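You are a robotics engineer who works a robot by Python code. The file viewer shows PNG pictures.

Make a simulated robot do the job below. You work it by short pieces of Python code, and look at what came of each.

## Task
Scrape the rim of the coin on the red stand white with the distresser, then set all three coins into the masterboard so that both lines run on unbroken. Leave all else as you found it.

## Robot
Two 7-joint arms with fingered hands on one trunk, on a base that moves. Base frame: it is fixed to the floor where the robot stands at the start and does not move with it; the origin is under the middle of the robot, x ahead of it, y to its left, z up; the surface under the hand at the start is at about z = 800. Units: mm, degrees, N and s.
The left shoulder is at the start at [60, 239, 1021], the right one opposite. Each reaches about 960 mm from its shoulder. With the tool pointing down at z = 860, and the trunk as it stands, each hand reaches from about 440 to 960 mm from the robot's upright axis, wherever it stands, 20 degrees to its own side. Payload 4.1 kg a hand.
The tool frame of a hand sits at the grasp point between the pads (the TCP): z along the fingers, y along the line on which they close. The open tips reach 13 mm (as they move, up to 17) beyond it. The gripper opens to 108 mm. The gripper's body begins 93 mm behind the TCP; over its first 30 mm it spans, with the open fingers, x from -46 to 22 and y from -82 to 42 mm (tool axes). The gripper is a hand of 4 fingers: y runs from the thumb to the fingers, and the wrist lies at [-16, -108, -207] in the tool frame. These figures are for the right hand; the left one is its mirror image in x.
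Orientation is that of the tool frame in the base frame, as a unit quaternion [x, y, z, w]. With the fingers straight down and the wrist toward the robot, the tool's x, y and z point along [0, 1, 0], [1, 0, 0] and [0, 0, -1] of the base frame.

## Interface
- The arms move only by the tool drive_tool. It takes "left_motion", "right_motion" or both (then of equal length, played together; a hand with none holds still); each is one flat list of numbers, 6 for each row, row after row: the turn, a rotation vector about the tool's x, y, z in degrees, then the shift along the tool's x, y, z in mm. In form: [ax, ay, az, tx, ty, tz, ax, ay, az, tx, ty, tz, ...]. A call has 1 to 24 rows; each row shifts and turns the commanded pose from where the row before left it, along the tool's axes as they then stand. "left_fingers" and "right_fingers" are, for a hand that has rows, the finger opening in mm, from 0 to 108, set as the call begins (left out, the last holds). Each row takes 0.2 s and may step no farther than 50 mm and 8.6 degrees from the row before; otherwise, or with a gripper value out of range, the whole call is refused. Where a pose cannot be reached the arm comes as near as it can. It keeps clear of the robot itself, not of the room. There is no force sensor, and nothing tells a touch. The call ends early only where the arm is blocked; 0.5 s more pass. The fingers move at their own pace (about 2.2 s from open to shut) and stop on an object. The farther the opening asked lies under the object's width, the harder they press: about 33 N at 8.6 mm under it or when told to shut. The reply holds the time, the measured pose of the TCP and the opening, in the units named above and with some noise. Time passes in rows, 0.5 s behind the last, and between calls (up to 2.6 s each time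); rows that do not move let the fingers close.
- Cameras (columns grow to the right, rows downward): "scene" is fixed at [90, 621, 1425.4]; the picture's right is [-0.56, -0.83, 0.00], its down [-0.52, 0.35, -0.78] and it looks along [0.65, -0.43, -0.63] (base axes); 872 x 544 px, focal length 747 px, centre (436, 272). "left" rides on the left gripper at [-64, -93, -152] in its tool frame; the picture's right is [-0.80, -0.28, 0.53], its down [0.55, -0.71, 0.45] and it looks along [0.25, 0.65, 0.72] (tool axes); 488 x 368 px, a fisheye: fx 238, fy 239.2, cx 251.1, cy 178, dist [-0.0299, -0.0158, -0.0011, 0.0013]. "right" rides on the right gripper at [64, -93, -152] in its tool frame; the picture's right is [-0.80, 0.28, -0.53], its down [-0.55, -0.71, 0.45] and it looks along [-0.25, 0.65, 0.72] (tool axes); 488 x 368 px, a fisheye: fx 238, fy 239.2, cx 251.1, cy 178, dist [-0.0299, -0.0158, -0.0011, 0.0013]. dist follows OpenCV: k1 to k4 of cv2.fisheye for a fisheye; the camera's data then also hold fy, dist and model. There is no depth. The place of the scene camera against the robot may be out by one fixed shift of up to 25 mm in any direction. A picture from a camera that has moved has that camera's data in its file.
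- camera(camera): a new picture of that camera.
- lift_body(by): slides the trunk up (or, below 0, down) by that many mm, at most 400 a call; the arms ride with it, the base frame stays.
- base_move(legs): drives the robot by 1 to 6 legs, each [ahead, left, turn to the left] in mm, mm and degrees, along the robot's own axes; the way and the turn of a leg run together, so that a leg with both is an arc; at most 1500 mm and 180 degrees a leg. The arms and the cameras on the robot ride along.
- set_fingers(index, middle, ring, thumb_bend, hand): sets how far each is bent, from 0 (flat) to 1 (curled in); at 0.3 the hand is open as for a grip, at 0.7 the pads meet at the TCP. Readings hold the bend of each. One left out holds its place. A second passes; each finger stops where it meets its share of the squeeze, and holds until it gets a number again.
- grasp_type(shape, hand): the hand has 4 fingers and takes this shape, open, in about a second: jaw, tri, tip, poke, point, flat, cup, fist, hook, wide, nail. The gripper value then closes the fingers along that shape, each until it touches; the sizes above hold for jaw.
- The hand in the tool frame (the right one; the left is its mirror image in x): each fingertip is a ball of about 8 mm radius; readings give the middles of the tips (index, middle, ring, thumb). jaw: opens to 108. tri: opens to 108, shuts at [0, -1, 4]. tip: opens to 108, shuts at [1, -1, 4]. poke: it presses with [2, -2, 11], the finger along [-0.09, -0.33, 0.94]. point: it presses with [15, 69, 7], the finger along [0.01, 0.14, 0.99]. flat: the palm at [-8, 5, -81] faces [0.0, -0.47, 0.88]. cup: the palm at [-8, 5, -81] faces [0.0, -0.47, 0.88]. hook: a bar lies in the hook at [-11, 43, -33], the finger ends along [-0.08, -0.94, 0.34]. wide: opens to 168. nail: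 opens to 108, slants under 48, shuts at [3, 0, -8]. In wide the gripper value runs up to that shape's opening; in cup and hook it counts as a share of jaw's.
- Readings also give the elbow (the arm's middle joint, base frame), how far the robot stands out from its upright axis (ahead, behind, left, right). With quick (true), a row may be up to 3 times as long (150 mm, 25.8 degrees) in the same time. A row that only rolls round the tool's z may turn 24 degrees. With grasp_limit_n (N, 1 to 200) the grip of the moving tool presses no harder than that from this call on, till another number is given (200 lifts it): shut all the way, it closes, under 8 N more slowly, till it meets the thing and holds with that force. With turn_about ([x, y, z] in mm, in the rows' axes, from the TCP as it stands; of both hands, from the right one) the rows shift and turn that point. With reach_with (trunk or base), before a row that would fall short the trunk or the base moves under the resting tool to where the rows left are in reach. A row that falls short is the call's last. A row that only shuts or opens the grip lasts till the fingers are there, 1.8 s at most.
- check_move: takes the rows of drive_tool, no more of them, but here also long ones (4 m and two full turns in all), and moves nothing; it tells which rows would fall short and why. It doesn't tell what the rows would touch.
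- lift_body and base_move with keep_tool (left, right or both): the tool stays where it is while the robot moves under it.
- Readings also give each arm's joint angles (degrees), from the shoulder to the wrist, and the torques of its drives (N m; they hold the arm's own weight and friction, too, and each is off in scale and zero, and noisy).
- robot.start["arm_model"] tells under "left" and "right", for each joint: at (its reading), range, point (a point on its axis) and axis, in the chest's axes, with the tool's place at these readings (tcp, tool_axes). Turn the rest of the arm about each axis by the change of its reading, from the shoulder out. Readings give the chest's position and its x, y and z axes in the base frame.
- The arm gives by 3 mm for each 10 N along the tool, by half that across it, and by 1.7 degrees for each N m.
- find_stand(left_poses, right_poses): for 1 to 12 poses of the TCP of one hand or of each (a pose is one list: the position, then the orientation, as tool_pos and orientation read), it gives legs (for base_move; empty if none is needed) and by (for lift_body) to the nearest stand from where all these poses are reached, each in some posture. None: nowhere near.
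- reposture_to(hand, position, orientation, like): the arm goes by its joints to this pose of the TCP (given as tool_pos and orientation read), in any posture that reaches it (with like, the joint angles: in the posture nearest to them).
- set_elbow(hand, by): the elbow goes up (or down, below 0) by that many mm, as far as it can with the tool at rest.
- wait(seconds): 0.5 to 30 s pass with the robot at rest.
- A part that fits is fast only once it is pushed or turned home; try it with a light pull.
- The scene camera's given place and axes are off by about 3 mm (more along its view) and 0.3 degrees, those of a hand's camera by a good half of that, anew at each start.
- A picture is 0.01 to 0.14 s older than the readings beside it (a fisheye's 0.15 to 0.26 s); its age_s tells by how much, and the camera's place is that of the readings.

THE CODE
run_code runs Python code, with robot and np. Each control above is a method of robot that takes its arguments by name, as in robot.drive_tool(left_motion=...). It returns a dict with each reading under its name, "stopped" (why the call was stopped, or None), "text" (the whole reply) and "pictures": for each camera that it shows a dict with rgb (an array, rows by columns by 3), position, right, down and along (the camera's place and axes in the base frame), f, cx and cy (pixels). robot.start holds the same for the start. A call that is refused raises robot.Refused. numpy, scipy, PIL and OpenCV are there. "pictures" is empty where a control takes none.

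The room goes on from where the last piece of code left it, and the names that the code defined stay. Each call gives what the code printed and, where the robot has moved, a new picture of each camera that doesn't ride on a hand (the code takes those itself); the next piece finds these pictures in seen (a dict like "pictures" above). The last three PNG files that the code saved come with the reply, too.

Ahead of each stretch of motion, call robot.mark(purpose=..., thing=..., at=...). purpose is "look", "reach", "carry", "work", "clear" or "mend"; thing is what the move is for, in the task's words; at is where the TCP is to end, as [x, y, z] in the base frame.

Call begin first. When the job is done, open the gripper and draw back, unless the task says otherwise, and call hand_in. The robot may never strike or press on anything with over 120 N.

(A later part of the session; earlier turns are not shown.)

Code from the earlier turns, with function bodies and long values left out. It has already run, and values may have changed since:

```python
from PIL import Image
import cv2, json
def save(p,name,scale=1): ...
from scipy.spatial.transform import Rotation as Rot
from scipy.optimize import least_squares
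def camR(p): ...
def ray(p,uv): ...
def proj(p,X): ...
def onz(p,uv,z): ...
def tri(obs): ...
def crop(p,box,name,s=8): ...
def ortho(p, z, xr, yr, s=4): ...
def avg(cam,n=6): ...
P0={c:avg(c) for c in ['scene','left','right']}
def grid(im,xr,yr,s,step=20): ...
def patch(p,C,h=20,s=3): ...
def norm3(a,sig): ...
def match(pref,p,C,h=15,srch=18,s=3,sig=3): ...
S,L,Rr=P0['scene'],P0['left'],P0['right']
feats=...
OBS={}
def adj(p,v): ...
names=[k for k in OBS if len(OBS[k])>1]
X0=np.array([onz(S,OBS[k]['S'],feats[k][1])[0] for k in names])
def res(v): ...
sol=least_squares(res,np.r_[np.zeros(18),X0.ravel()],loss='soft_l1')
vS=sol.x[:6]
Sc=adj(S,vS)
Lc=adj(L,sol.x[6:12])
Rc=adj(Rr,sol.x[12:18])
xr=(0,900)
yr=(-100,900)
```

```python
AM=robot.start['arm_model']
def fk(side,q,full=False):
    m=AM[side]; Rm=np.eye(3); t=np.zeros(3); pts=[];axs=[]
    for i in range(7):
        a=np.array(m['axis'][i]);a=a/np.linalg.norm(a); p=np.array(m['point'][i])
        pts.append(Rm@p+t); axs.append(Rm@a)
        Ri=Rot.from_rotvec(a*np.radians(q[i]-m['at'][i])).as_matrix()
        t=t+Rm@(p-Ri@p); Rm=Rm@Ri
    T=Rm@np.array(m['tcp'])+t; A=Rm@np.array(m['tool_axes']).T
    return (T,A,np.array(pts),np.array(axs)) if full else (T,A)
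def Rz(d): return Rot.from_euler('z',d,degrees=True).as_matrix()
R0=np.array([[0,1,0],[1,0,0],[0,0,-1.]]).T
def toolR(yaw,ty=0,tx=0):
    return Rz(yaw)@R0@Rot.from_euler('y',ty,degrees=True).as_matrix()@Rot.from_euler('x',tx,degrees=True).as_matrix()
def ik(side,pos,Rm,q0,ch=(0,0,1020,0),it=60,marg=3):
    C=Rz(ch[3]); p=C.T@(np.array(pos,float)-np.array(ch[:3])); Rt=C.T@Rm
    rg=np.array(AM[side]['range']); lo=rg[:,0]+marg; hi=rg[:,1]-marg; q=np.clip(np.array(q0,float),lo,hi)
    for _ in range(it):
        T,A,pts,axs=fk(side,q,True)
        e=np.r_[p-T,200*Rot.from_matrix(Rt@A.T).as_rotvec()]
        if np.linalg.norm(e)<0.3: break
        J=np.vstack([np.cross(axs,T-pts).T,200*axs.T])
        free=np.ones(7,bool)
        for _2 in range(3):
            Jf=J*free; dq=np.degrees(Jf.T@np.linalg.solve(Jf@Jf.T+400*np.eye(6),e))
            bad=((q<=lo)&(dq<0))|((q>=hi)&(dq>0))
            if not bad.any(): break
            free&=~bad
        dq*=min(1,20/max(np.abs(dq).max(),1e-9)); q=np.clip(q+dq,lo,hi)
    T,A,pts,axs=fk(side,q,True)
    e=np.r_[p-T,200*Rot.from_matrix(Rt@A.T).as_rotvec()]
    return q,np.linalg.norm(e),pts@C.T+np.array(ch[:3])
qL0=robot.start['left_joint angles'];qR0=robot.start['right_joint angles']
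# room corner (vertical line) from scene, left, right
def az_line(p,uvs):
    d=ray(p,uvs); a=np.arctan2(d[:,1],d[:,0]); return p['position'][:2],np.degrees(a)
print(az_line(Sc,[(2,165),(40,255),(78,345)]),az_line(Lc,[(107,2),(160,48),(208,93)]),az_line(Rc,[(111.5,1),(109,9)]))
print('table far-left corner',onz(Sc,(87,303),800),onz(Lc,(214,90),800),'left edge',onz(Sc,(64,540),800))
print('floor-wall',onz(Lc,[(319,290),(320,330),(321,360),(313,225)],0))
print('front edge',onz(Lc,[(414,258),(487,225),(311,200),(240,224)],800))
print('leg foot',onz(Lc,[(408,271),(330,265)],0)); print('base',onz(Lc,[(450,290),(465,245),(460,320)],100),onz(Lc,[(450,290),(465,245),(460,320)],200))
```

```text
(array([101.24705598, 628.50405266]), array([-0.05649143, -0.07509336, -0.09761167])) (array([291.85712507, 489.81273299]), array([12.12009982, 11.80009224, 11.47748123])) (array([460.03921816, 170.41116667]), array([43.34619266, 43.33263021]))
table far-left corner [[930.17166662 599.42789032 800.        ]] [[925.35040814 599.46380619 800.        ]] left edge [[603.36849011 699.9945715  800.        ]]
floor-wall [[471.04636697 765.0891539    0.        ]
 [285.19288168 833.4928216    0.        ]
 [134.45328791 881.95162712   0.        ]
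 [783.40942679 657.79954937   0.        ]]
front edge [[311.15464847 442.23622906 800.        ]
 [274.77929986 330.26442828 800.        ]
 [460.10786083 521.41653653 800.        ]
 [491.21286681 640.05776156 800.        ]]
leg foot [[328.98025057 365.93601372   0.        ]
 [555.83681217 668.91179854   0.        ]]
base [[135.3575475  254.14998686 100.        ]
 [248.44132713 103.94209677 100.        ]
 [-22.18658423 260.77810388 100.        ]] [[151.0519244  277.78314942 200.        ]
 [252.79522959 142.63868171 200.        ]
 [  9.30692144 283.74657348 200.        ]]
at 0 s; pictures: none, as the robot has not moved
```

```python
nW=np.array([0.297,0.955,0]); nF=np.array([0.955,-0.297,0])
places={'red':(655,404,824),'cM':(687,509,824),'cL':(714,595,824),'hR':(540,467,818),'hM':(564,540,818),'hL':(588,615,818)}
rng=np.random.default_rng(0)
def scan(side,pos,ch,yaws,ty=0,tx=0):
    out=[];q=None; rg=np.array(AM[side]['range'])
    for y in yaws:
        ok=None
        for k in range(7):
            q0=q if (k==0 and q is not None) else (rng.uniform(rg[:,0]*0.7,rg[:,1]*0.7))
            qq,e,pts=ik(side,pos,toolR(y,ty,tx),q0,ch,it=30)
            if e<1 and pts[3][2]>880: ok=qq;break
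        if ok is not None:q=ok
        out.append(ok is not None)
    return out
yaws=list(range(-160,181,20))
import time;t=time.time()
for sh in [0,150]:
    ch=(*(nW[:2]*sh),1020,0)
    for k in ['red','cM','cL','hR','hL']:
        o=scan('left',places[k],ch,yaws); print(sh,'L',k,[y for y,a in zip(yaws,o) if a])
    for k in ['red','hM']:
        o=scan('right',places[k],ch,yaws[4:]); print(sh,'R',k,[y for y,a in zip(yaws[4:],o) if a])
print(time.time()-t)
```

```text
0 L red [-160, -140, -120, -100, -80, -60, -40, -20, 0, 20, 40, 60, 80, 100, 120, 140, 160, 180]
0 L cM [-80, -60, -40, -20, 0, 20, 40, 60, 80, 100, 120, 140]
0 L cL [-40, -20, 0, 20, 40, 60, 80, 100, 120]
0 L hR [-160, -140, -120, -100, -80, -60, -40, -20, 0, 20, 40, 60, 80, 100, 120, 140, 160, 180]
0 L hL [-100, -80, -60, -40, -20, 0, 20, 40, 60, 80, 100, 120, 140, 160, 180]
0 R red []
0 R hM []
150 L red [-160, -140, -120, -100, -80, -60, -40, -20, 0, 20, 40, 60, 80, 100, 120, 140, 160, 180]
150 L cM [-160, -140, -120, -100, -80, -60, -40, -20, 0, 20, 40, 60, 80, 100, 120, 140, 160, 180]
150 L cL [-120, -100, -80, -60, -40, -20, 0, 20, 40, 60, 80, 100, 120, 140, 160]
150 L hR [-160, -140, -120, -100, -80, -60, -40, -20, 0, 20, 40, 60, 80, 100, 120, 140, 160, 180]
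150 L hL [-160, -140, -120, -100, -80, -60, -40, -20, 0, 20, 40, 60, 80, 100, 120, 140, 160, 180]
150 R red [-40, -20, 0, 20, 40, 60, 80, 100, 120]
150 R hM [0, 20, 40, 60, 80, 100]
5.549004793167114
at 0 s; pictures: none, as the robot has not moved
```

```python
def pose_of(r,side): return np.array(r[side+'_tool_pos'],float),Rot.from_quat(r[side+'_orientation']).as_matrix()
CMD={s:pose_of(robot.start,s) for s in ['left','right']}
def rows_from(start,poses):
    p,Rm=start; out=[]
    for p2,R2 in poses:
        out+=list(np.degrees(Rot.from_matrix(Rm.T@R2).as_rotvec()))+list(Rm.T@(np.array(p2,float)-p)); p,Rm=np.array(p2,float),R2
    return [round(float(v),4) for v in out]
def chk(left=None,right=None,show=True):
    kw={}
    if left: kw['left_motion']=rows_from(CMD['left'],left)
    if right: kw['right_motion']=rows_from(CMD['right'],right)
    r=robot.check_move(**kw)
    if show: print(r['text'])
    return r
r=chk(left=[((655,404,900),toolR(0)),((655,404,830),toolR(0))]+[((655,404,830),toolR(y)) for y in range(20,181,20)])
print({k:v for k,v in r.items() if k!='text'})
r=chk(left=[((655,404,900),toolR(0)),((655,404,830),toolR(0))]+[((655,404,830),toolR(-y)) for y in range(20,181,20)])
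def P7(p,Rm): return [float(v) for v in p]+[float(v) for v in Rot.from_matrix(Rm).as_quat()]
r=robot.find_stand(right_poses=[P7((655,404,826),toolR(y)) for y in (-10,45,100)],left_poses=[P7((610,450,826),toolR(45,45)),P7((570,340,808),toolR(-57,45))])
print(r['text'])
```

```text
left hand would fall short: row 11 (row 11: joint 3, 7 at its end (1 is at the shoulder); short by 2.0 mm and 14.0 degrees; another posture of the arm reaches the last pose; with reach_with the robot looks for a place from which the rows are in reach)
left fingertips at the last pose, as now bent (base frame): [[594.0, 412.0, 827.0], [593.0, 393.0, 827.0], [593.0, 375.0, 831.0], [716.0, 396.0, 829.0]]
{'stopped': None, 'left hand would fall short': 'row 11 (row 11: joint 3, 7 at its end (1 is at the shoulder); short by 2.0 mm and 14.0 degrees; another posture of the arm reaches the last pose; with reach_with the robot looks for a place from which the rows are in reach)', 'left fingertips at the last pose, as now bent (base frame)': [[594.0, 412.0, 827.0], [593.0, 393.0, 827.0], [593.0, 375.0, 831.0], [716.0, 396.0, 829.0]], 'pictures': {}}
every row is in reach
left fingertips at the last pose, as now bent (base frame): [[594.0, 412.0, 827.0], [593.0, 393.0, 827.0], [593.0, 375.0, 831.0], [716.0, 396.0, 829.0]]
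legs: [[150.0, 75.0, 0.0], [0.0, 0.0, 15.0]]
by: 100.0
at 0 s; pictures: scene
```

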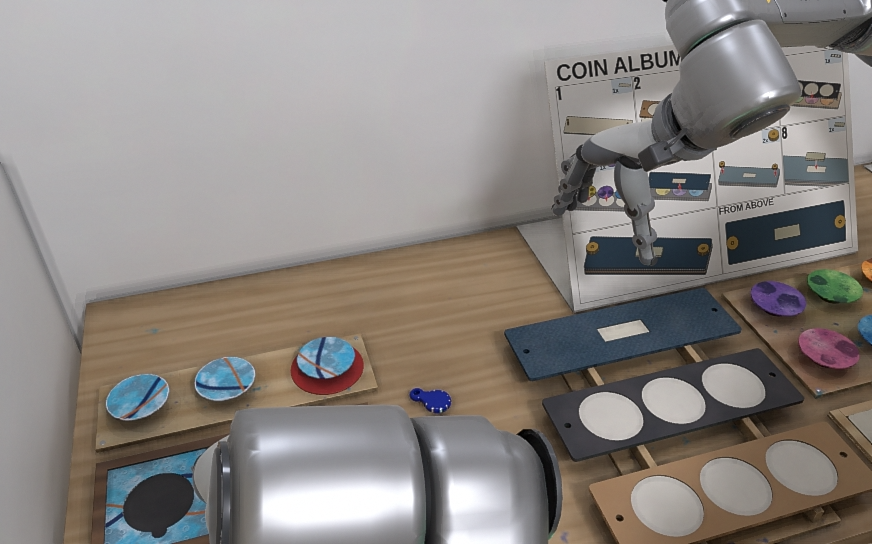

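```python
xr=(525,590);yr=(300,365)
ims=[grid(ortho(p,807,xr,yr,8),xr,yr,8,10) for p in (Sc,Lc,Rc)]
Image.fromarray(np.hstack(ims)).save('a.png')
im=np.array(crop(P0['scene'],(540,10,830,280),'b.png',5))
pR,RR=pose_of(robot.start,'right')
for X in robot.start['right_fingertips']+[[0,0,0],[64,-93,-152],[-16,-108,-207],[-8,5,-81]]:
    u=(proj(Sc,pR+RR@np.array(X))[0]+0.5-[540,10])*5; cv2.circle(im,tuple(int(a) for a in u),4,(255,0,0),-1)
Image.fromarray(im).save('b.png')
crop(P0['right'],(200,100,400,330),'c.png',5)
```

```text
at 0 s; pictures: a.png, b.png, c.png
```

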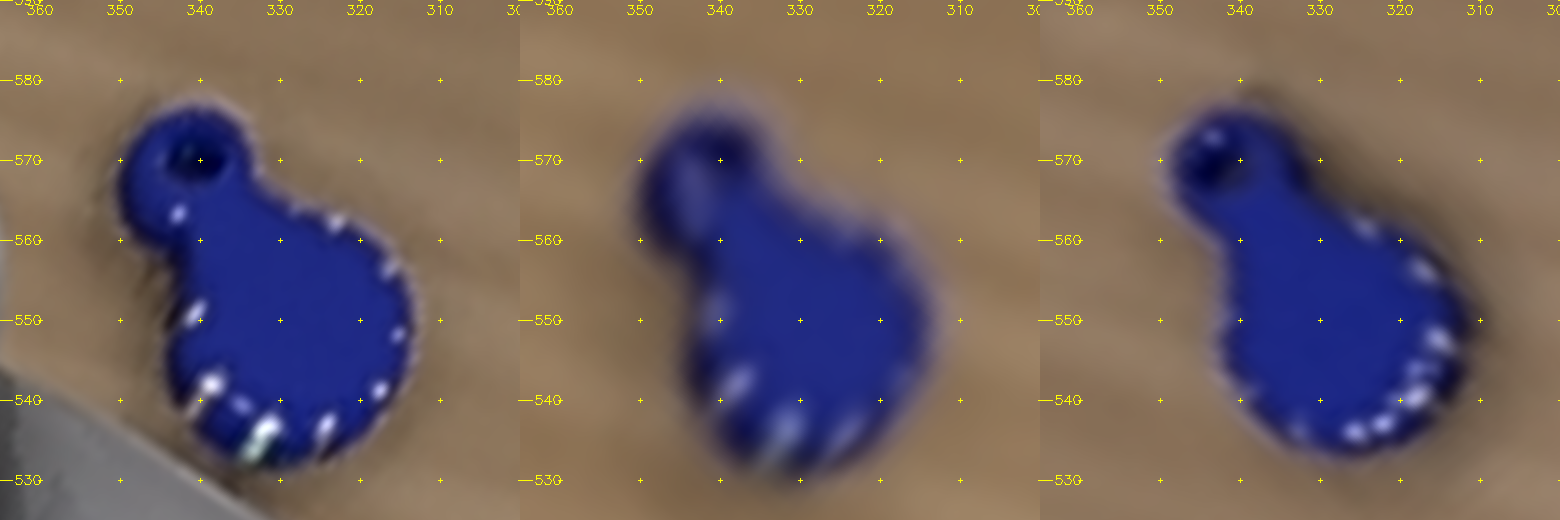

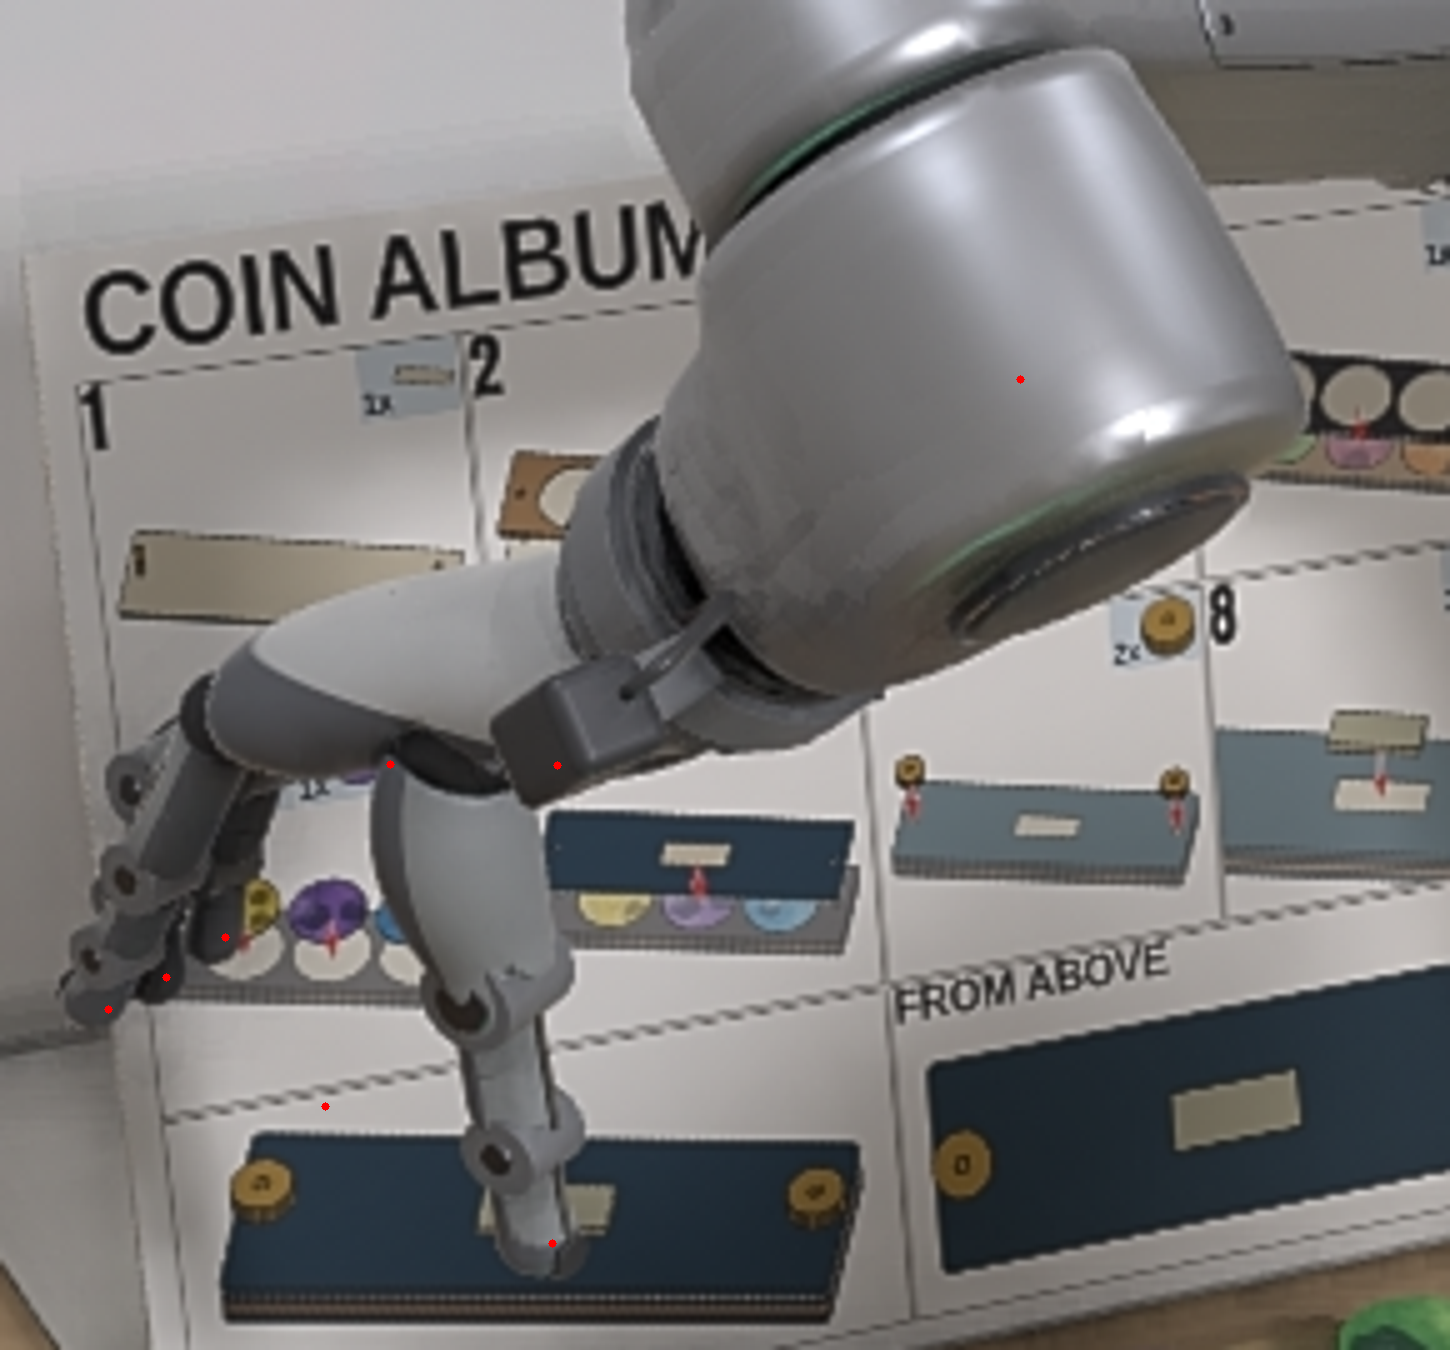

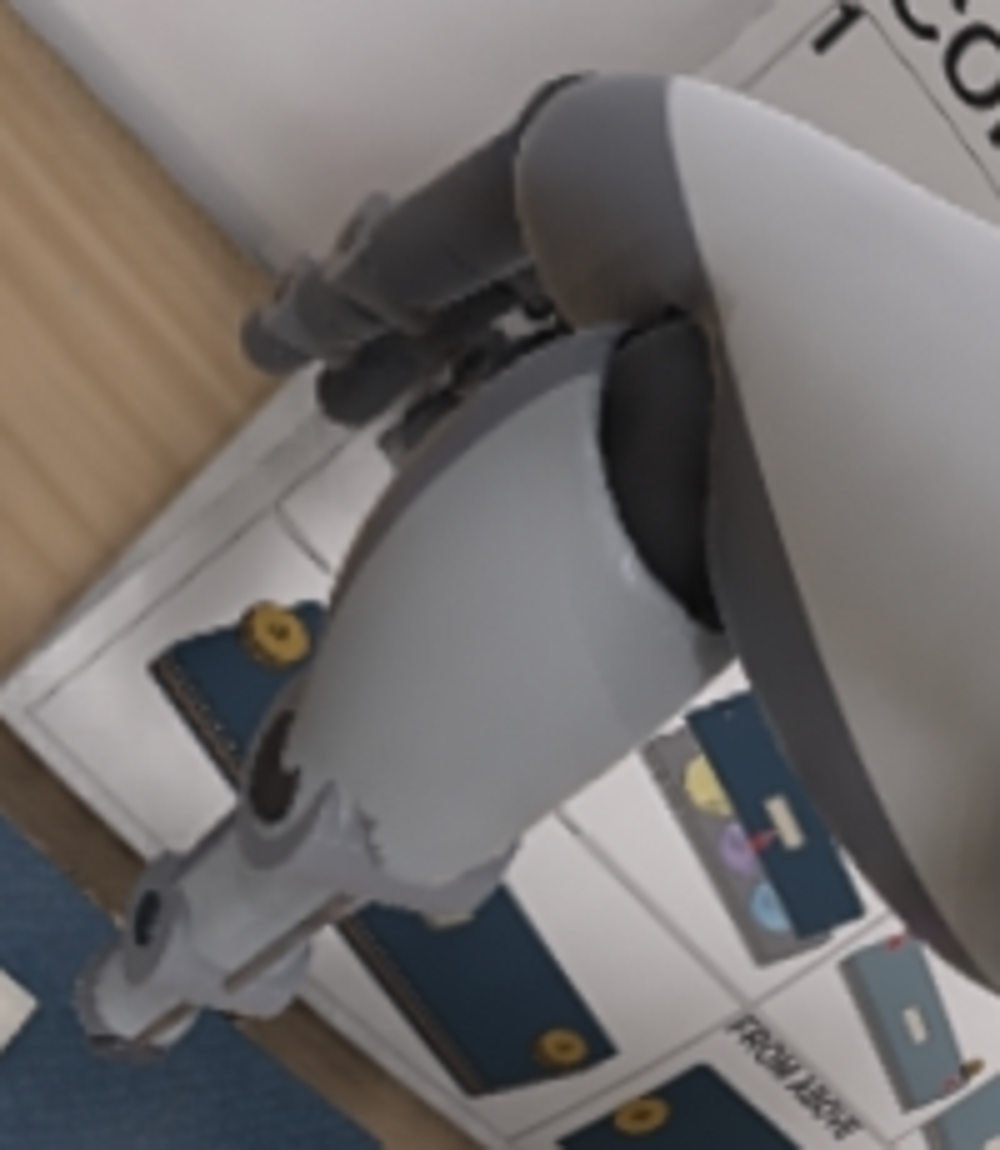

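```python
def u(a): return np.array([np.cos(np.radians(a)),np.sin(np.radians(a)),0])
sh=150*nW
r=chk(left=[((500,420,930),toolR(-30,-15)),((565,338,870),toolR(-56,-28)),((562,336,808),toolR(-56,-28)),((562,336,880),toolR(-56,-28)),(np.array([590,470,880])-sh,toolR(33,-38)),(np.array([611,445,835])-sh,toolR(33,-38))])
C=np.array([655,404,828])-sh
r=chk(right=[(C+[0,0,70],toolR(92)),(C,toolR(92))]+[(C,toolR(y)) for y in (70,45,20,-8)])
robot.mark(purpose='reach',thing='distresser',at=[562,336,808])
r=robot.grasp_type(shape='tip',hand='left'); print(r['text'])
p=avg('left',3); save(p,'a.png',2)
```

```text
every row is in reach
left fingertips at the last pose, as now bent (base frame): [[623.0, 326.0, 839.0], [615.0, 339.0, 827.0], [606.0, 353.0, 819.0], [513.0, 271.0, 830.0]]
right hand would fall short: row 1, 2, 3, 4 (row 1: joint 7 at its end (1 is at the shoulder); short by 54.0 mm and 29.0 degrees; another posture of the arm reaches the last pose; with reach_with the robot looks for a place from which the rows are in reach)
right fingertips at the last pose, as now bent (base frame): [[672.0, 261.0, 827.0], [670.0, 242.0, 827.0], [668.0, 224.0, 831.0], [549.0, 262.0, 828.0]]
time: 0.9
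left_tool_pos: [384.2, 554.3, 945.6]
left_orientation: [0.707, 0.707, -0.001, 0.0]
left_gripper_width: 103.8
left_shape: tip
left_bend: [0.31, 0.9, 0.94, 0.31]
left_fingertips: [[-1.1, 59.5, 3.6], [8.9, -4.1, -45.7], [27.2, -8.2, -56.1], [7.0, -60.5, 2.1]]
left_joint angles: [-26.4, 75.0, 58.1, 131.8, 86.7, -88.3, 23.6]
left_joint torques: [4.37, 17.15, 9.97, -0.74, -0.95, 0.6, 0.15]
left_elbow: [-5.3, 612.7, 956.3]
right_tool_pos: [552.2, 105.3, 938.8]
right_orientation: [0.707, 0.707, -0.001, 0.0]
right_gripper_width: 107.6
right_shape: jaw
right_bend: [0.3, 0.3, 0.3, 0.3]
right_fingertips: [[9.0, 60.2, 4.6], [-9.7, 61.7, 3.7], [-28.2, 62.3, -0.2], [-6.5, -61.1, 1.4]]
right_joint angles: [99.1, 26.6, -62.9, 95.0, -115.0, 98.4, -95.5]
right_joint torques: [28.33, 5.66, 6.36, -1.83, -0.12, -0.19, -0.01]
right_elbow: [468.2, -243.7, 1124.7]
trunk travel left (down, up): [-525.0, 415.0]
robot x, y, heading: [-0.2, 3.4, 0.2]
stands out: [634.0, 289.0, 683.0, 318.0]
chest position: [2.8, 2.2, 1018.7]
chest axes: [[1.0, 0.0, -0.0029], [0.0, 1.0, -0.0024], [0.0029, 0.0024, 1.0]]
at 1 s; pictures: scene, a.png
```

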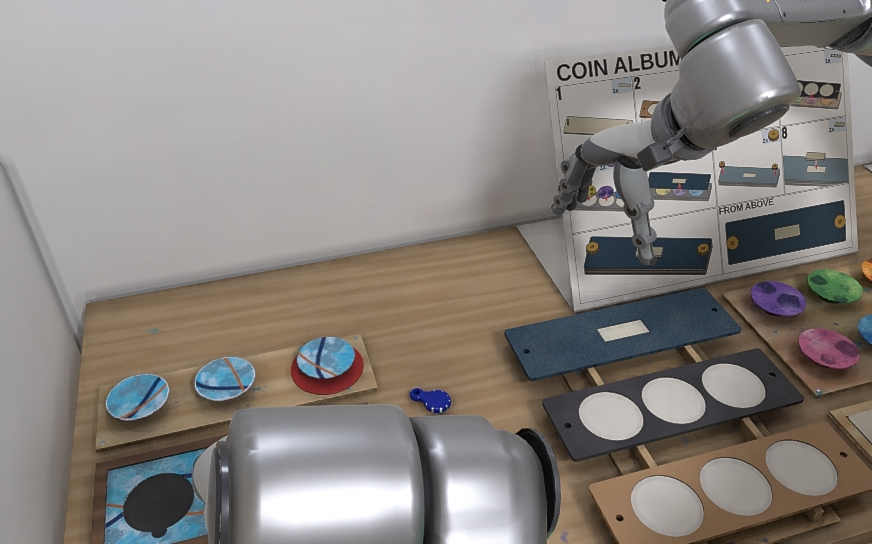

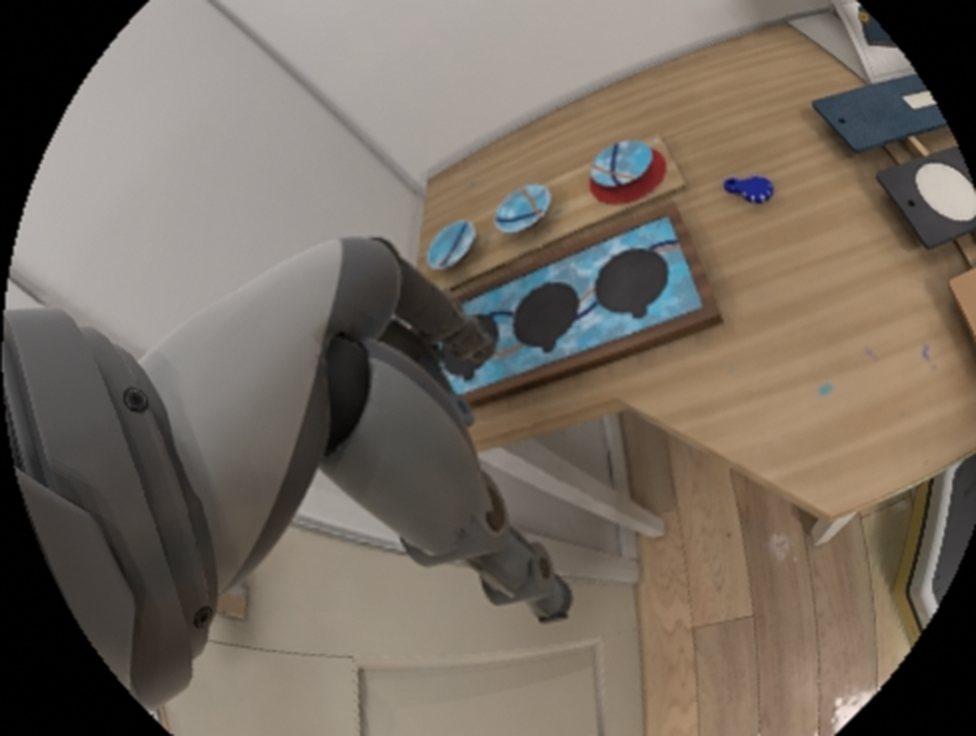

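```python
r=chk(right=[(C+[0,0,70],toolR(0)),(C,toolR(0))]+[(C,toolR(y)) for y in range(10,121,10)])
r=chk(right=[(C+[0,0,70],toolR(0)),(C,toolR(0))]+[(C,toolR(-y)) for y in range(10,121,10)])
ch=(*(sh[:2]),1020,0)
rg=np.array(AM['right']['range'])
for y in (-40,-20,0,20,40,60,80,100):
    sols=[]
    for k in range(40):
        q,e,pts=ik('right',(655,404,828),toolR(y),rng.uniform(rg[:,0],rg[:,1]),ch,it=40)
        if e<1 and pts[3][2]>900: sols.append((pts[3][2],q))
    print('yaw',y)
    for sg in (1,-1):
        ss=sorted([s for s in sols if np.sign(s[1][5])==sg],key=lambda s:s[0])
        for s in ([ss[0],ss[len(ss)//2],ss[-1]] if ss else []): print('   ',int(s[0]),s[1].round(0))
```

```text
right hand would fall short: row 9, 10, 11, 12, 13, 14 (row 9: joint 7 at its end (1 is at the shoulder); short by 0.0 mm and 9.0 degrees; another posture of the arm reaches the last pose; with reach_with the robot looks for a place from which the rows are in reach)
right fingertips at the last pose, as now bent (base frame): [[572.0, 309.0, 826.0], [588.0, 319.0, 827.0], [603.0, 328.0, 831.0], [647.0, 211.0, 828.0]]
right hand would fall short: row 7, 8, 9, 10, 11, 12, 13, 14 (row 7: the arm would meet the robot's body; short by 0.0 mm and 10.0 degrees; no clear posture reaches the last pose from here; it does with the base 141.0 mm ahead and 141.0 to the left; with reach_with the robot looks for a place from which the rows are in reach)
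right fingertips at the last pose, as now bent (base frame): [[587.0, 203.0, 826.0], [570.0, 212.0, 826.0], [555.0, 221.0, 830.0], [634.0, 317.0, 829.0]]
yaw -40
    1057 [ 103.  -16.  -65.   27. -129.  100.  -82.]
    1113 [ 122.  -19. -134.   27.  -50.   81.  -82.]
    1122 [ 125.  -20. -144.   29.  -38.   77.  -84.]
    980 [  89.  -20.  -59.   47.   36. -112.  112.]
    980 [  90.  -20.  -59.   47.   36. -112.  112.]
    1043 [ 101.  -13.  -80.   52.   66. -103.  123.]
yaw -20
    984 [  87.  -12.  -42.   51. -160.  105. -101.]
    1078 [ 104.   -6.  -77.   45. -118.   89.  -88.]
    1180 [ 134.  -15. -144.   48.  -36.   56.  -95.]
    919 [  77.  -20.  -48.   59.   14. -109.   88.]
    956 [  84.  -13.  -61.   63.   33. -107.   99.]
    1192 [ 137.  -16. -130.   67.  124.  -52.  111.]
yaw 0
    1017 [  91.   -2.  -58.   59. -138.   90. -108.]
    1118 [ 109.    1.  -89.   55. -104.   72.  -98.]
    1154 [ 116.   -0. -103.   55.  -89.   63.  -97.]
    969 [ 84.  -4. -67.  75.  40. -96.  89.]
    1198 [ 126.   -1. -116.   80.   90.  -52.  111.]
    1222 [ 139.  -10. -131.   79.  112.  -35.  106.]
yaw 20
    1094 [ 102.    6.  -82.   62. -110.   65. -117.]
    1227 [ 136.   -6. -143.   66.  -29.   22. -136.]
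    1227 [ 136.   -6. -143.   66.  -29.   22. -136.]
    925 [ 76.  -3. -58.  80.  33. -90.  65.]
    1169 [ 116.    7. -107.   86.   73.  -50.   96.]
    1232 [ 134.   -2. -128.   86.   90.  -26.  102.]
yaw 40
    996 [  85.    6.  -57.   64. -124.   70. -148.]
    1055 [  94.    9.  -73.   63. -110.   60. -142.]
    1231 [ 133.   -1. -144.   76.   11.    9.  166.]
    1004 [ 87.   8. -73.  85.  54. -68.  58.]
    1141 [ 109.   12. -101.   86.   70.  -43.   74.]
    1234 [ 141.   -9. -137.   80.  150.   -6.   37.]
yaw 60
    1168 [ 115.   10. -120.   64.  -33.   24.  169.]
    1230 [ 133.   -2. -144.   82.   71.   14.   91.]
    1230 [ 133.   -2. -144.   82.   71.   14.   91.]
    939 [ 77.   4. -57.  81.  55. -72.  25.]
    1221 [ 135.   -7. -137.   65. -159.  -20.  -34.]
    1225 [ 130.    1. -125.   77.  150.  -12.    5.]
yaw 80
    912 [  72.   -7.  -22.   52. -129.   81.  148.]
    1141 [ 111.   10. -119.   59.  -13.   32.  131.]
    1201 [ 126.    1. -143.   72.   47.   29.   92.]
    905 [ 72.  -4. -39.  73.  57. -81.  -7.]
    1160 [ 113.   10. -103.   73.  128.  -30.  -11.]
    1199 [ 128.   -3. -132.   57. -161.  -33.  -56.]
yaw 100
    923 [  75.  -19.   12.   41. -151.   94.  116.]
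    1154 [ 118.    1. -142.   55.   32.   47.   88.]
    1158 [ 119.   -0. -144.   56.   36.   48.   86.]
    910 [ 73. -20. -10.  57.  45. -96. -42.]
    919 [ 74. -11. -26.  60.  60. -90. -35.]
    1145 [ 113.    3. -106.   53.  160.  -47.  -55.]
at 1 s; pictures: scene
```

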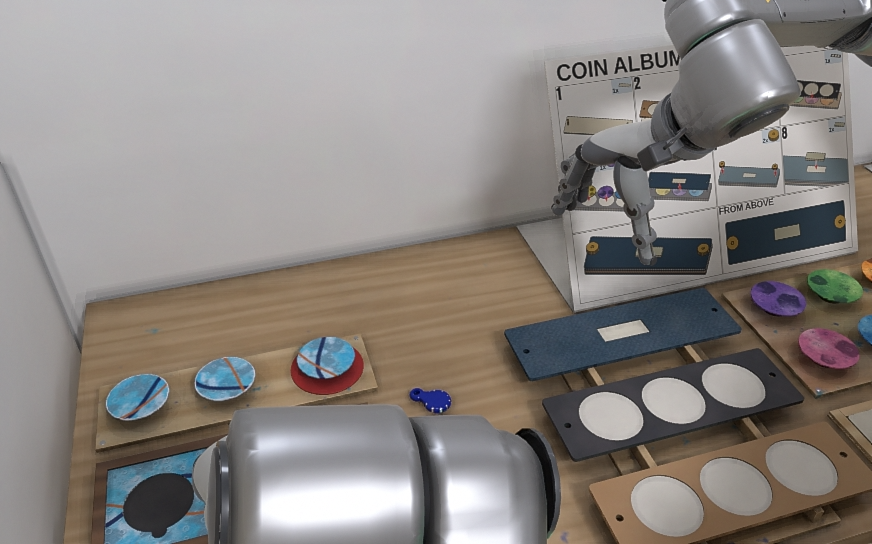

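```python
V=lambda k,dz=0: np.array(places[k])-sh+[0,0,dz]
r=chk(left=[(V('cL',60),toolR(-20)),(V('cL',4),toolR(-20)),(V('cL',60),toolR(-20)),(V('hM',70),toolR(60)),(V('hR',60),toolR(133)),(V('hR',8),toolR(133)),(V('hR',60),toolR(133)),(V('cM',60),toolR(110)),(V('cM',4),toolR(110)),(V('cM',60),toolR(110)),(V('hL',60),toolR(45)),(V('hL',60),toolR(-16)),(V('hL',8),toolR(-16))])
qT,e,pts=ik('right',(655,404,900),toolR(92),[85,5,-70,70,70,-70,-20],ch); print(qT.round(0),e,pts[3].round())
for s in np.linspace(0,1,11):
    q=np.array(qR0)*(1-s)+qT*s; T,A,pts,_=fk('right',q,True); o=np.array(ch[:3])
    print(round(s,1),(T+o).round(),'finger',(T+o+A@[0,70,5]).round(),'wrist',(pts[5]+o).round(),'elbow',(pts[3]+o).round())
```

```text
left hand would fall short: row 5, 6, 7, 8, 9, 10, 11 (row 5: the arm would meet the other arm; short by 28.0 mm and 26.0 degrees; another posture of the arm reaches the last pose; with reach_with the robot looks for a place from which the rows are in reach)
left fingertips at the last pose, as now bent (base frame): [[601.0, 454.0, 823.0], [542.0, 481.0, 873.0], [543.0, 499.0, 885.0], [487.0, 495.0, 825.0]]
[ 89.   5. -52.  67.  88. -72. -16.] 0.040165016277133564 [ 503.   10. 1024.]
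0.0 [592. 244. 946.] finger [662. 244. 941.] wrist [ 482.  227. 1152.] elbow [ 508. -103. 1126.]
0.1 [504. 330. 958.] finger [568. 340. 930.] wrist [ 480.  234. 1170.] elbow [ 510.  -92. 1116.]
0.2 [ 433.  401. 1029.] finger [479. 422. 981.] wrist [ 487.  240. 1191.] elbow [ 512.  -80. 1106.]
0.3 [ 412.  448. 1138.] finger [ 435.  481. 1080.] wrist [ 503.  244. 1209.] elbow [ 513.  -69. 1096.]
0.4 [ 457.  470. 1244.] finger [ 455.  514. 1189.] wrist [ 528.  248. 1221.] elbow [ 513.  -57. 1086.]
0.5 [ 557.  472. 1304.] finger [ 535.  526. 1263.] wrist [ 558.  252. 1225.] elbow [ 513.  -46. 1075.]
0.6 [ 673.  463. 1292.] finger [ 643.  524. 1273.] wrist [ 591.  257. 1219.] elbow [ 512.  -35. 1065.]
0.7 [ 762.  450. 1212.] finger [ 736.  516. 1211.] wrist [ 622.  263. 1202.] elbow [ 511.  -23. 1055.]
0.8 [ 790.  438. 1092.] finger [ 776.  506. 1100.] wrist [ 649.  271. 1176.] elbow [ 509.  -12. 1045.]
0.9 [748. 424. 975.] finger [744. 494. 981.] wrist [ 667.  283. 1143.] elbow [ 5.070e+02 -1.000e+00  1.034e+03]
1.0 [655. 404. 900.] finger [653. 474. 895.] wrist [ 675.  296. 1107.] elbow [ 503.   10. 1024.]
at 1 s; pictures: scene
```

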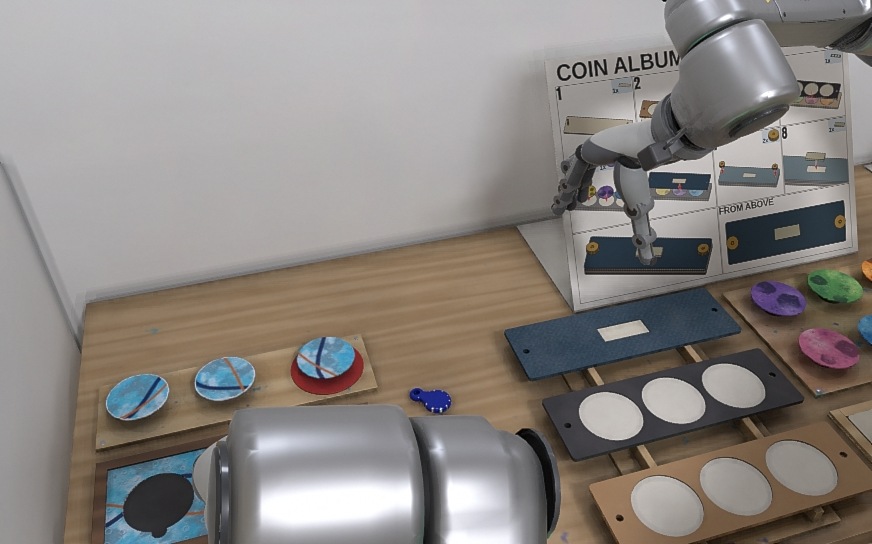

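```python
import re
def virt(p,Rm,s,psi,dz,back=0):
    o=s*nW-back*nF; Q=Rz(-psi); return Q@(np.array(p,float)-o)-[0,0,dz],Q@Rm
def first_bad(r,side):
    t=r.get(side+' hand would fall short')
    return (None,'') if not t else (int(re.search(r'row (\d+)',t).group(1)),t[t.find('(')+1:t.find('(')+60])
def yawrange(pos,s,psi,dz,ty=0):
    out=[]
    for ys in (list(range(10,91,4)),list(range(-10,-91,-4))):
        ps=[virt(np.array(pos)+[0,0,70],toolR(0,ty),s,psi,dz),virt(pos,toolR(0,ty),s,psi,dz)]+[virt(pos,toolR(y,ty),s,psi,dz) for y in ys]
        b,t=first_bad(chk(right=ps,show=False),'right')
        out.append((ys[-1] if b is None else (ys[b-4] if b>3 else None),t))
    return out
for s,psi,dz in [(150,0,0),(150,0,100),(150,0,-80),(150,10,0),(150,20,0),(120,15,0),(120,25,0),(80,25,0),(150,15,100),(150,15,-80),(180,10,0)]:
    print(s,psi,dz,yawrange((655,404,835),s,psi,dz))
```

```text
150 0 0 [(62, 'row 17: joint 7 at its end (1 is at the shoulder); short by'), (-42, "row 12: the arm would meet the robot's body; short by 0.0 m")]
150 0 100 [(62, 'row 17: joint 7 at its end (1 is at the shoulder); short by'), (-38, "row 11: the arm would meet the robot's body; short by 0.0 m")]
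150 0 -80 [(62, 'row 17: joint 7 at its end (1 is at the shoulder); short by'), (-38, "row 11: the arm would meet the robot's body; short by 0.0 m")]
150 10 0 [(66, 'row 18: joint 7 at its end (1 is at the shoulder); short by'), (-74, 'row 20: joint 6 at its end (1 is at the shoulder); short by')]
150 20 0 [(70, 'row 19: joint 7 at its end (1 is at the shoulder); short by'), (-90, '')]
120 15 0 [(66, 'row 18: joint 7 at its end (1 is at the shoulder); short by'), (-70, 'row 19: joint 4 at its end (1 is at the shoulder); short by')]
120 25 0 [(74, 'row 20: joint 7 at its end (1 is at the shoulder); short by'), (-90, '')]
80 25 0 [(70, 'row 19: joint 7 at its end (1 is at the shoulder); short by'), (-70, 'row 19: joint 4 at its end (1 is at the shoulder); short by')]
150 15 100 [(70, 'row 19: joint 7 at its end (1 is at the shoulder); short by'), (-82, 'row 22: the arm is stretched; short by 1.0 mm and 4.0 degre')]
150 15 -80 [(70, 'row 19: joint 7 at its end (1 is at the shoulder); short by'), (-82, 'row 22: joint 3, 6 at its end (1 is at the shoulder); short')]
180 10 0 [(70, 'row 19: joint 7 at its end (1 is at the shoulder); short by'), (-90, '')]
at 1 s; pictures: scene
```

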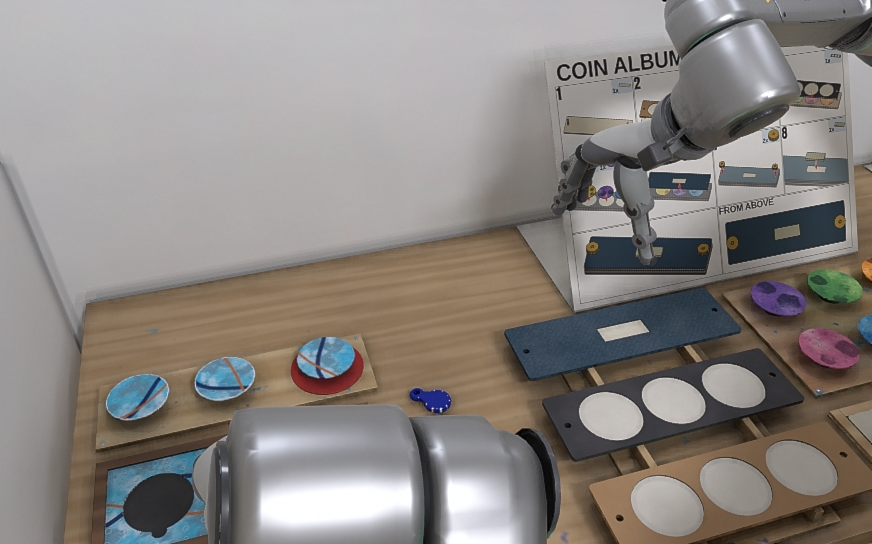

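```python
BS=(140,12,0)
vv=lambda p,Rm: virt(p,Rm,*BS)
Cc=np.array([655,404,842.])
def test(beta,phi,theta=109,gam=0,extra=0):
    b=theta-phi; disc=Cc+(46+extra)*u(theta); pl=disc+15*u(b); RL=toolR(b-90,-beta)
    Ls=[vv(pl+60*u(b)+[0,0,60],RL)]*2+[vv(pl,RL)]*12
    Rs=[vv(Cc+[0,0,60],toolR(10,gam)),vv(Cc,toolR(60,gam))]+[vv(Cc,toolR(y,gam)) for y in range(60,-51,-10)]
    r=chk(left=Ls,right=Rs,show=False)
    return r.get('left hand would fall short','ok')[:110],r.get('right hand would fall short','ok')[:110]
for beta in (20,30,35,40,45):
    for phi in (17.5,-17.5,52):
        print(beta,phi,test(beta,phi))
```

```text
20 17.5 ('ok', 'row 10, 11, 12, 13, 14 (row 10: the arm would meet the other arm; short by 0.0 mm and 6.0 degrees; another pos')
20 -17.5 ('ok', 'row 7, 8, 9, 10, 11, 12, 13, 14 (row 7: the arm would meet the other arm; short by 1.0 mm and 11.0 degrees; an')
20 52 ('ok', 'row 14 (row 14: the arm would meet the other arm; short by 0.0 mm and 13.0 degrees; another posture of the arm')
30 17.5 ('ok', 'row 12, 13, 14 (row 12: the arm would meet the other arm; short by 0.0 mm and 9.0 degrees; another posture of ')
30 -17.5 ('ok', 'row 8, 9, 10, 11, 12, 13, 14 (row 8: the arm would meet the other arm; short by 0.0 mm and 5.0 degrees; anothe')
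30 52 ('ok', 'ok')
35 17.5 ('ok', 'ok')
35 -17.5 ('ok', 'row 9, 10, 11, 12, 13, 14 (row 9: the arm would meet the other arm; short by 0.0 mm and 5.0 degrees; another p')
35 52 ('ok', 'ok')
40 17.5 ('ok', 'ok')
40 -17.5 ('ok', 'row 12, 13, 14 (row 12: the arm would meet the other arm; short by 0.0 mm and 10.0 degrees; another posture of')
40 52 ('ok', 'ok')
45 17.5 ('ok', 'ok')
45 -17.5 ('ok', 'ok')
45 52 ('ok', 'ok')
at 1 s; pictures: scene
```

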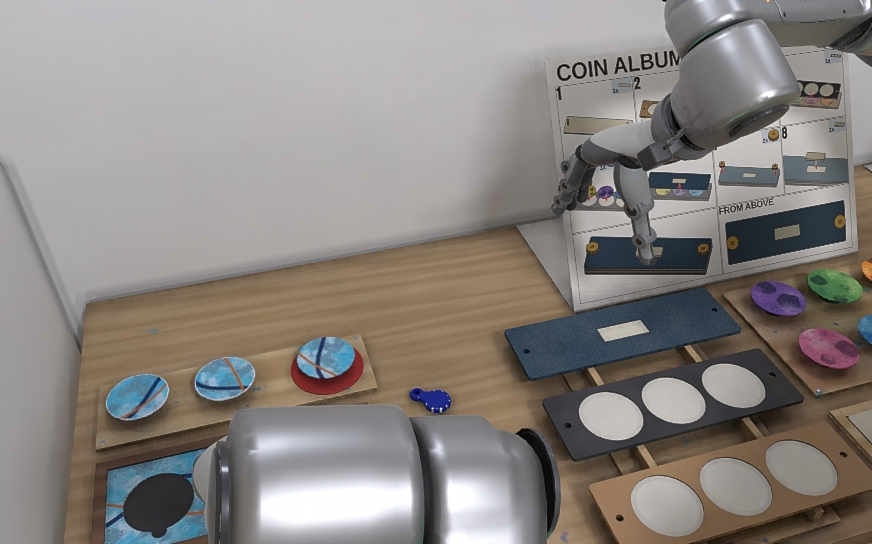

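```python
from scipy.spatial.transform import Slerp
from scipy.interpolate import PchipInterpolator
LAST={}
def path(start,wps,vmax=42,wmax=7.5,n=None,ease=True):
    ps=np.array([start[0]]+[np.array(w[0],float) for w in wps]); Rs=Rot.from_matrix([start[1]]+[w[1] for w in wps])
    seg=[max(np.linalg.norm(ps[i+1]-ps[i])/vmax,np.degrees((Rs[i].inv()*Rs[i+1]).magnitude())/wmax,1e-3) for i in range(len(wps))]
    T=np.r_[0,np.cumsum(seg)]; fp=PchipInterpolator(T,ps,axis=0); fr=Slerp(T,Rs)
    if n is None: n=int(np.ceil(T[-1]))+(2 if ease else 0)
    w=np.ones(n)
    if ease and n>=4: w[0]=w[-1]=0.35; w[1]=w[-2]=0.75
    s=np.clip(np.cumsum(w)/w.sum()*T[-1],0,T[-1])
    return [(fp(x),fr(x).as_matrix()) for x in s]
def drive(left=None,right=None,lf=None,rf=None,show=True,**kw):
    n=max(len(left or []),len(right or []))
    if left is None and lf is not None: left=[CMD['left']]*max(n,1)
    if right is None and rf is not None: right=[CMD['right']]*max(n,1)
    n=max(len(left or []),len(right or []))
    if left: left=list(left)+[left[-1]]*(n-len(left))
    if right: right=list(right)+[right[-1]]*(n-len(right))
    for i in range(0,n,24):
        a=dict(kw)
        if left: a['left_motion']=rows_from(CMD['left'],left[i:i+24])
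        if right: a['right_motion']=rows_from(CMD['right'],right[i:i+24])
        if lf is not None and i==0: a['left_fingers']=lf
        if rf is not None and i==0: a['right_fingers']=rf
        r=robot.drive_tool(**a); LAST['r']=r
        if left: CMD['left']=(np.array(left[i:i+24][-1][0],float),left[i:i+24][-1][1])
        if right: CMD['right']=(np.array(right[i:i+24][-1][0],float),right[i:i+24][-1][1])
        if r['stopped'] or any('short' in k for k in r): print('STOPPED',r['text']); break
    if show: status(r,[s for s,x in (('left',left),('right',right)) if x])
    return r
def status(r,sides=('left','right')):
    print('t',r['time'],'stopped',r['stopped'],'chest',r['chest position'])
    for s in sides:
        p,Rm=pose_of(r,s)
        print(s,p,'err',(p-CMD[s][0]).round(1),'rot',np.degrees(Rot.from_matrix(Rm@CMD[s][1].T).as_rotvec()).round(2),'w',r[s+'_gripper_width'],'tips',r[s+'_fingertips'],'bend',r[s+'_bend'],'\n   q',r[s+'_joint angles'],'tau',r[s+'_joint torques'])
disc0=np.array([549.5,327.8,800]); tab0=np.array([569,341,800.]); aD=np.degrees(np.arctan2(*(tab0-disc0)[1::-1])); print(aD)
RP=toolR(aD-90,-35); pinch=disc0+16*u(aD)+[0,0,8]; off=np.array([-0.5,-1,5])
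pre=pinch+[0,0,42]-RP@off
robot.mark(purpose='reach',thing='distresser',at=[float(x) for x in (pinch-RP@off).round()])
pl=path(CMD['left'],[(pre+[-40,50,35],toolR(aD-80,-30)),(pre,RP)])
chk(left=pl)
r=drive(left=pl,lf=30); print(r.keys())
P1={c:avg(c) for c in ['scene','left','right']}
save(P1['left'],'a.png',2.5); crop(P1['scene'],(250,230,560,470),'b.png',4); save(P1['right'],'c.png',2.5)
```

```text
34.094977954765525
every row is in reach
left fingertips at the last pose, as now bent (base frame): [[597.0, 286.0, 852.0], [592.0, 359.0, 887.0], [607.0, 375.0, 887.0], [536.0, 390.0, 849.0]]
t 4.2 stopped None chest [5.0, 1.8, 1018.5]
left [564.8 339.2 856. ] err [-1.2  1.4  2.2] rot [-0.12  0.01 -0.05] w 30.8 tips [[0.3, 22.6, 3.3], [9.3, -4.2, -50.8], [28.0, -7.2, -58.3], [1.1, -24.6, 2.5]] bend [0.59, 0.93, 0.95, 0.59] 
   q [41.6, 65.6, -17.3, 92.1, 120.1, -91.2, -10.6] tau [18.97, 16.04, 11.13, 1.98, 0.45, 0.49, 0.11]
dict_keys(['stopped', 'text', 'time', 'left_tool_pos', 'left_orientation', 'left_gripper_width', 'left_shape', 'left_bend', 'left_fingertips', 'left_joint angles', 'left_joint torques', 'left_elbow', 'right_tool_pos', 'right_orientation', 'right_gripper_width', 'right_shape', 'right_bend', 'right_fingertips', 'right_joint angles', 'right_joint torques', 'right_elbow', "left joints allow a turn about the tool's z of", 'trunk travel left (down, up)', 'robot x, y, heading', 'stands out', 'chest position', 'chest axes', 'pictures'])
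at 4 s; pictures: scene, a.png, b.png, c.png
```

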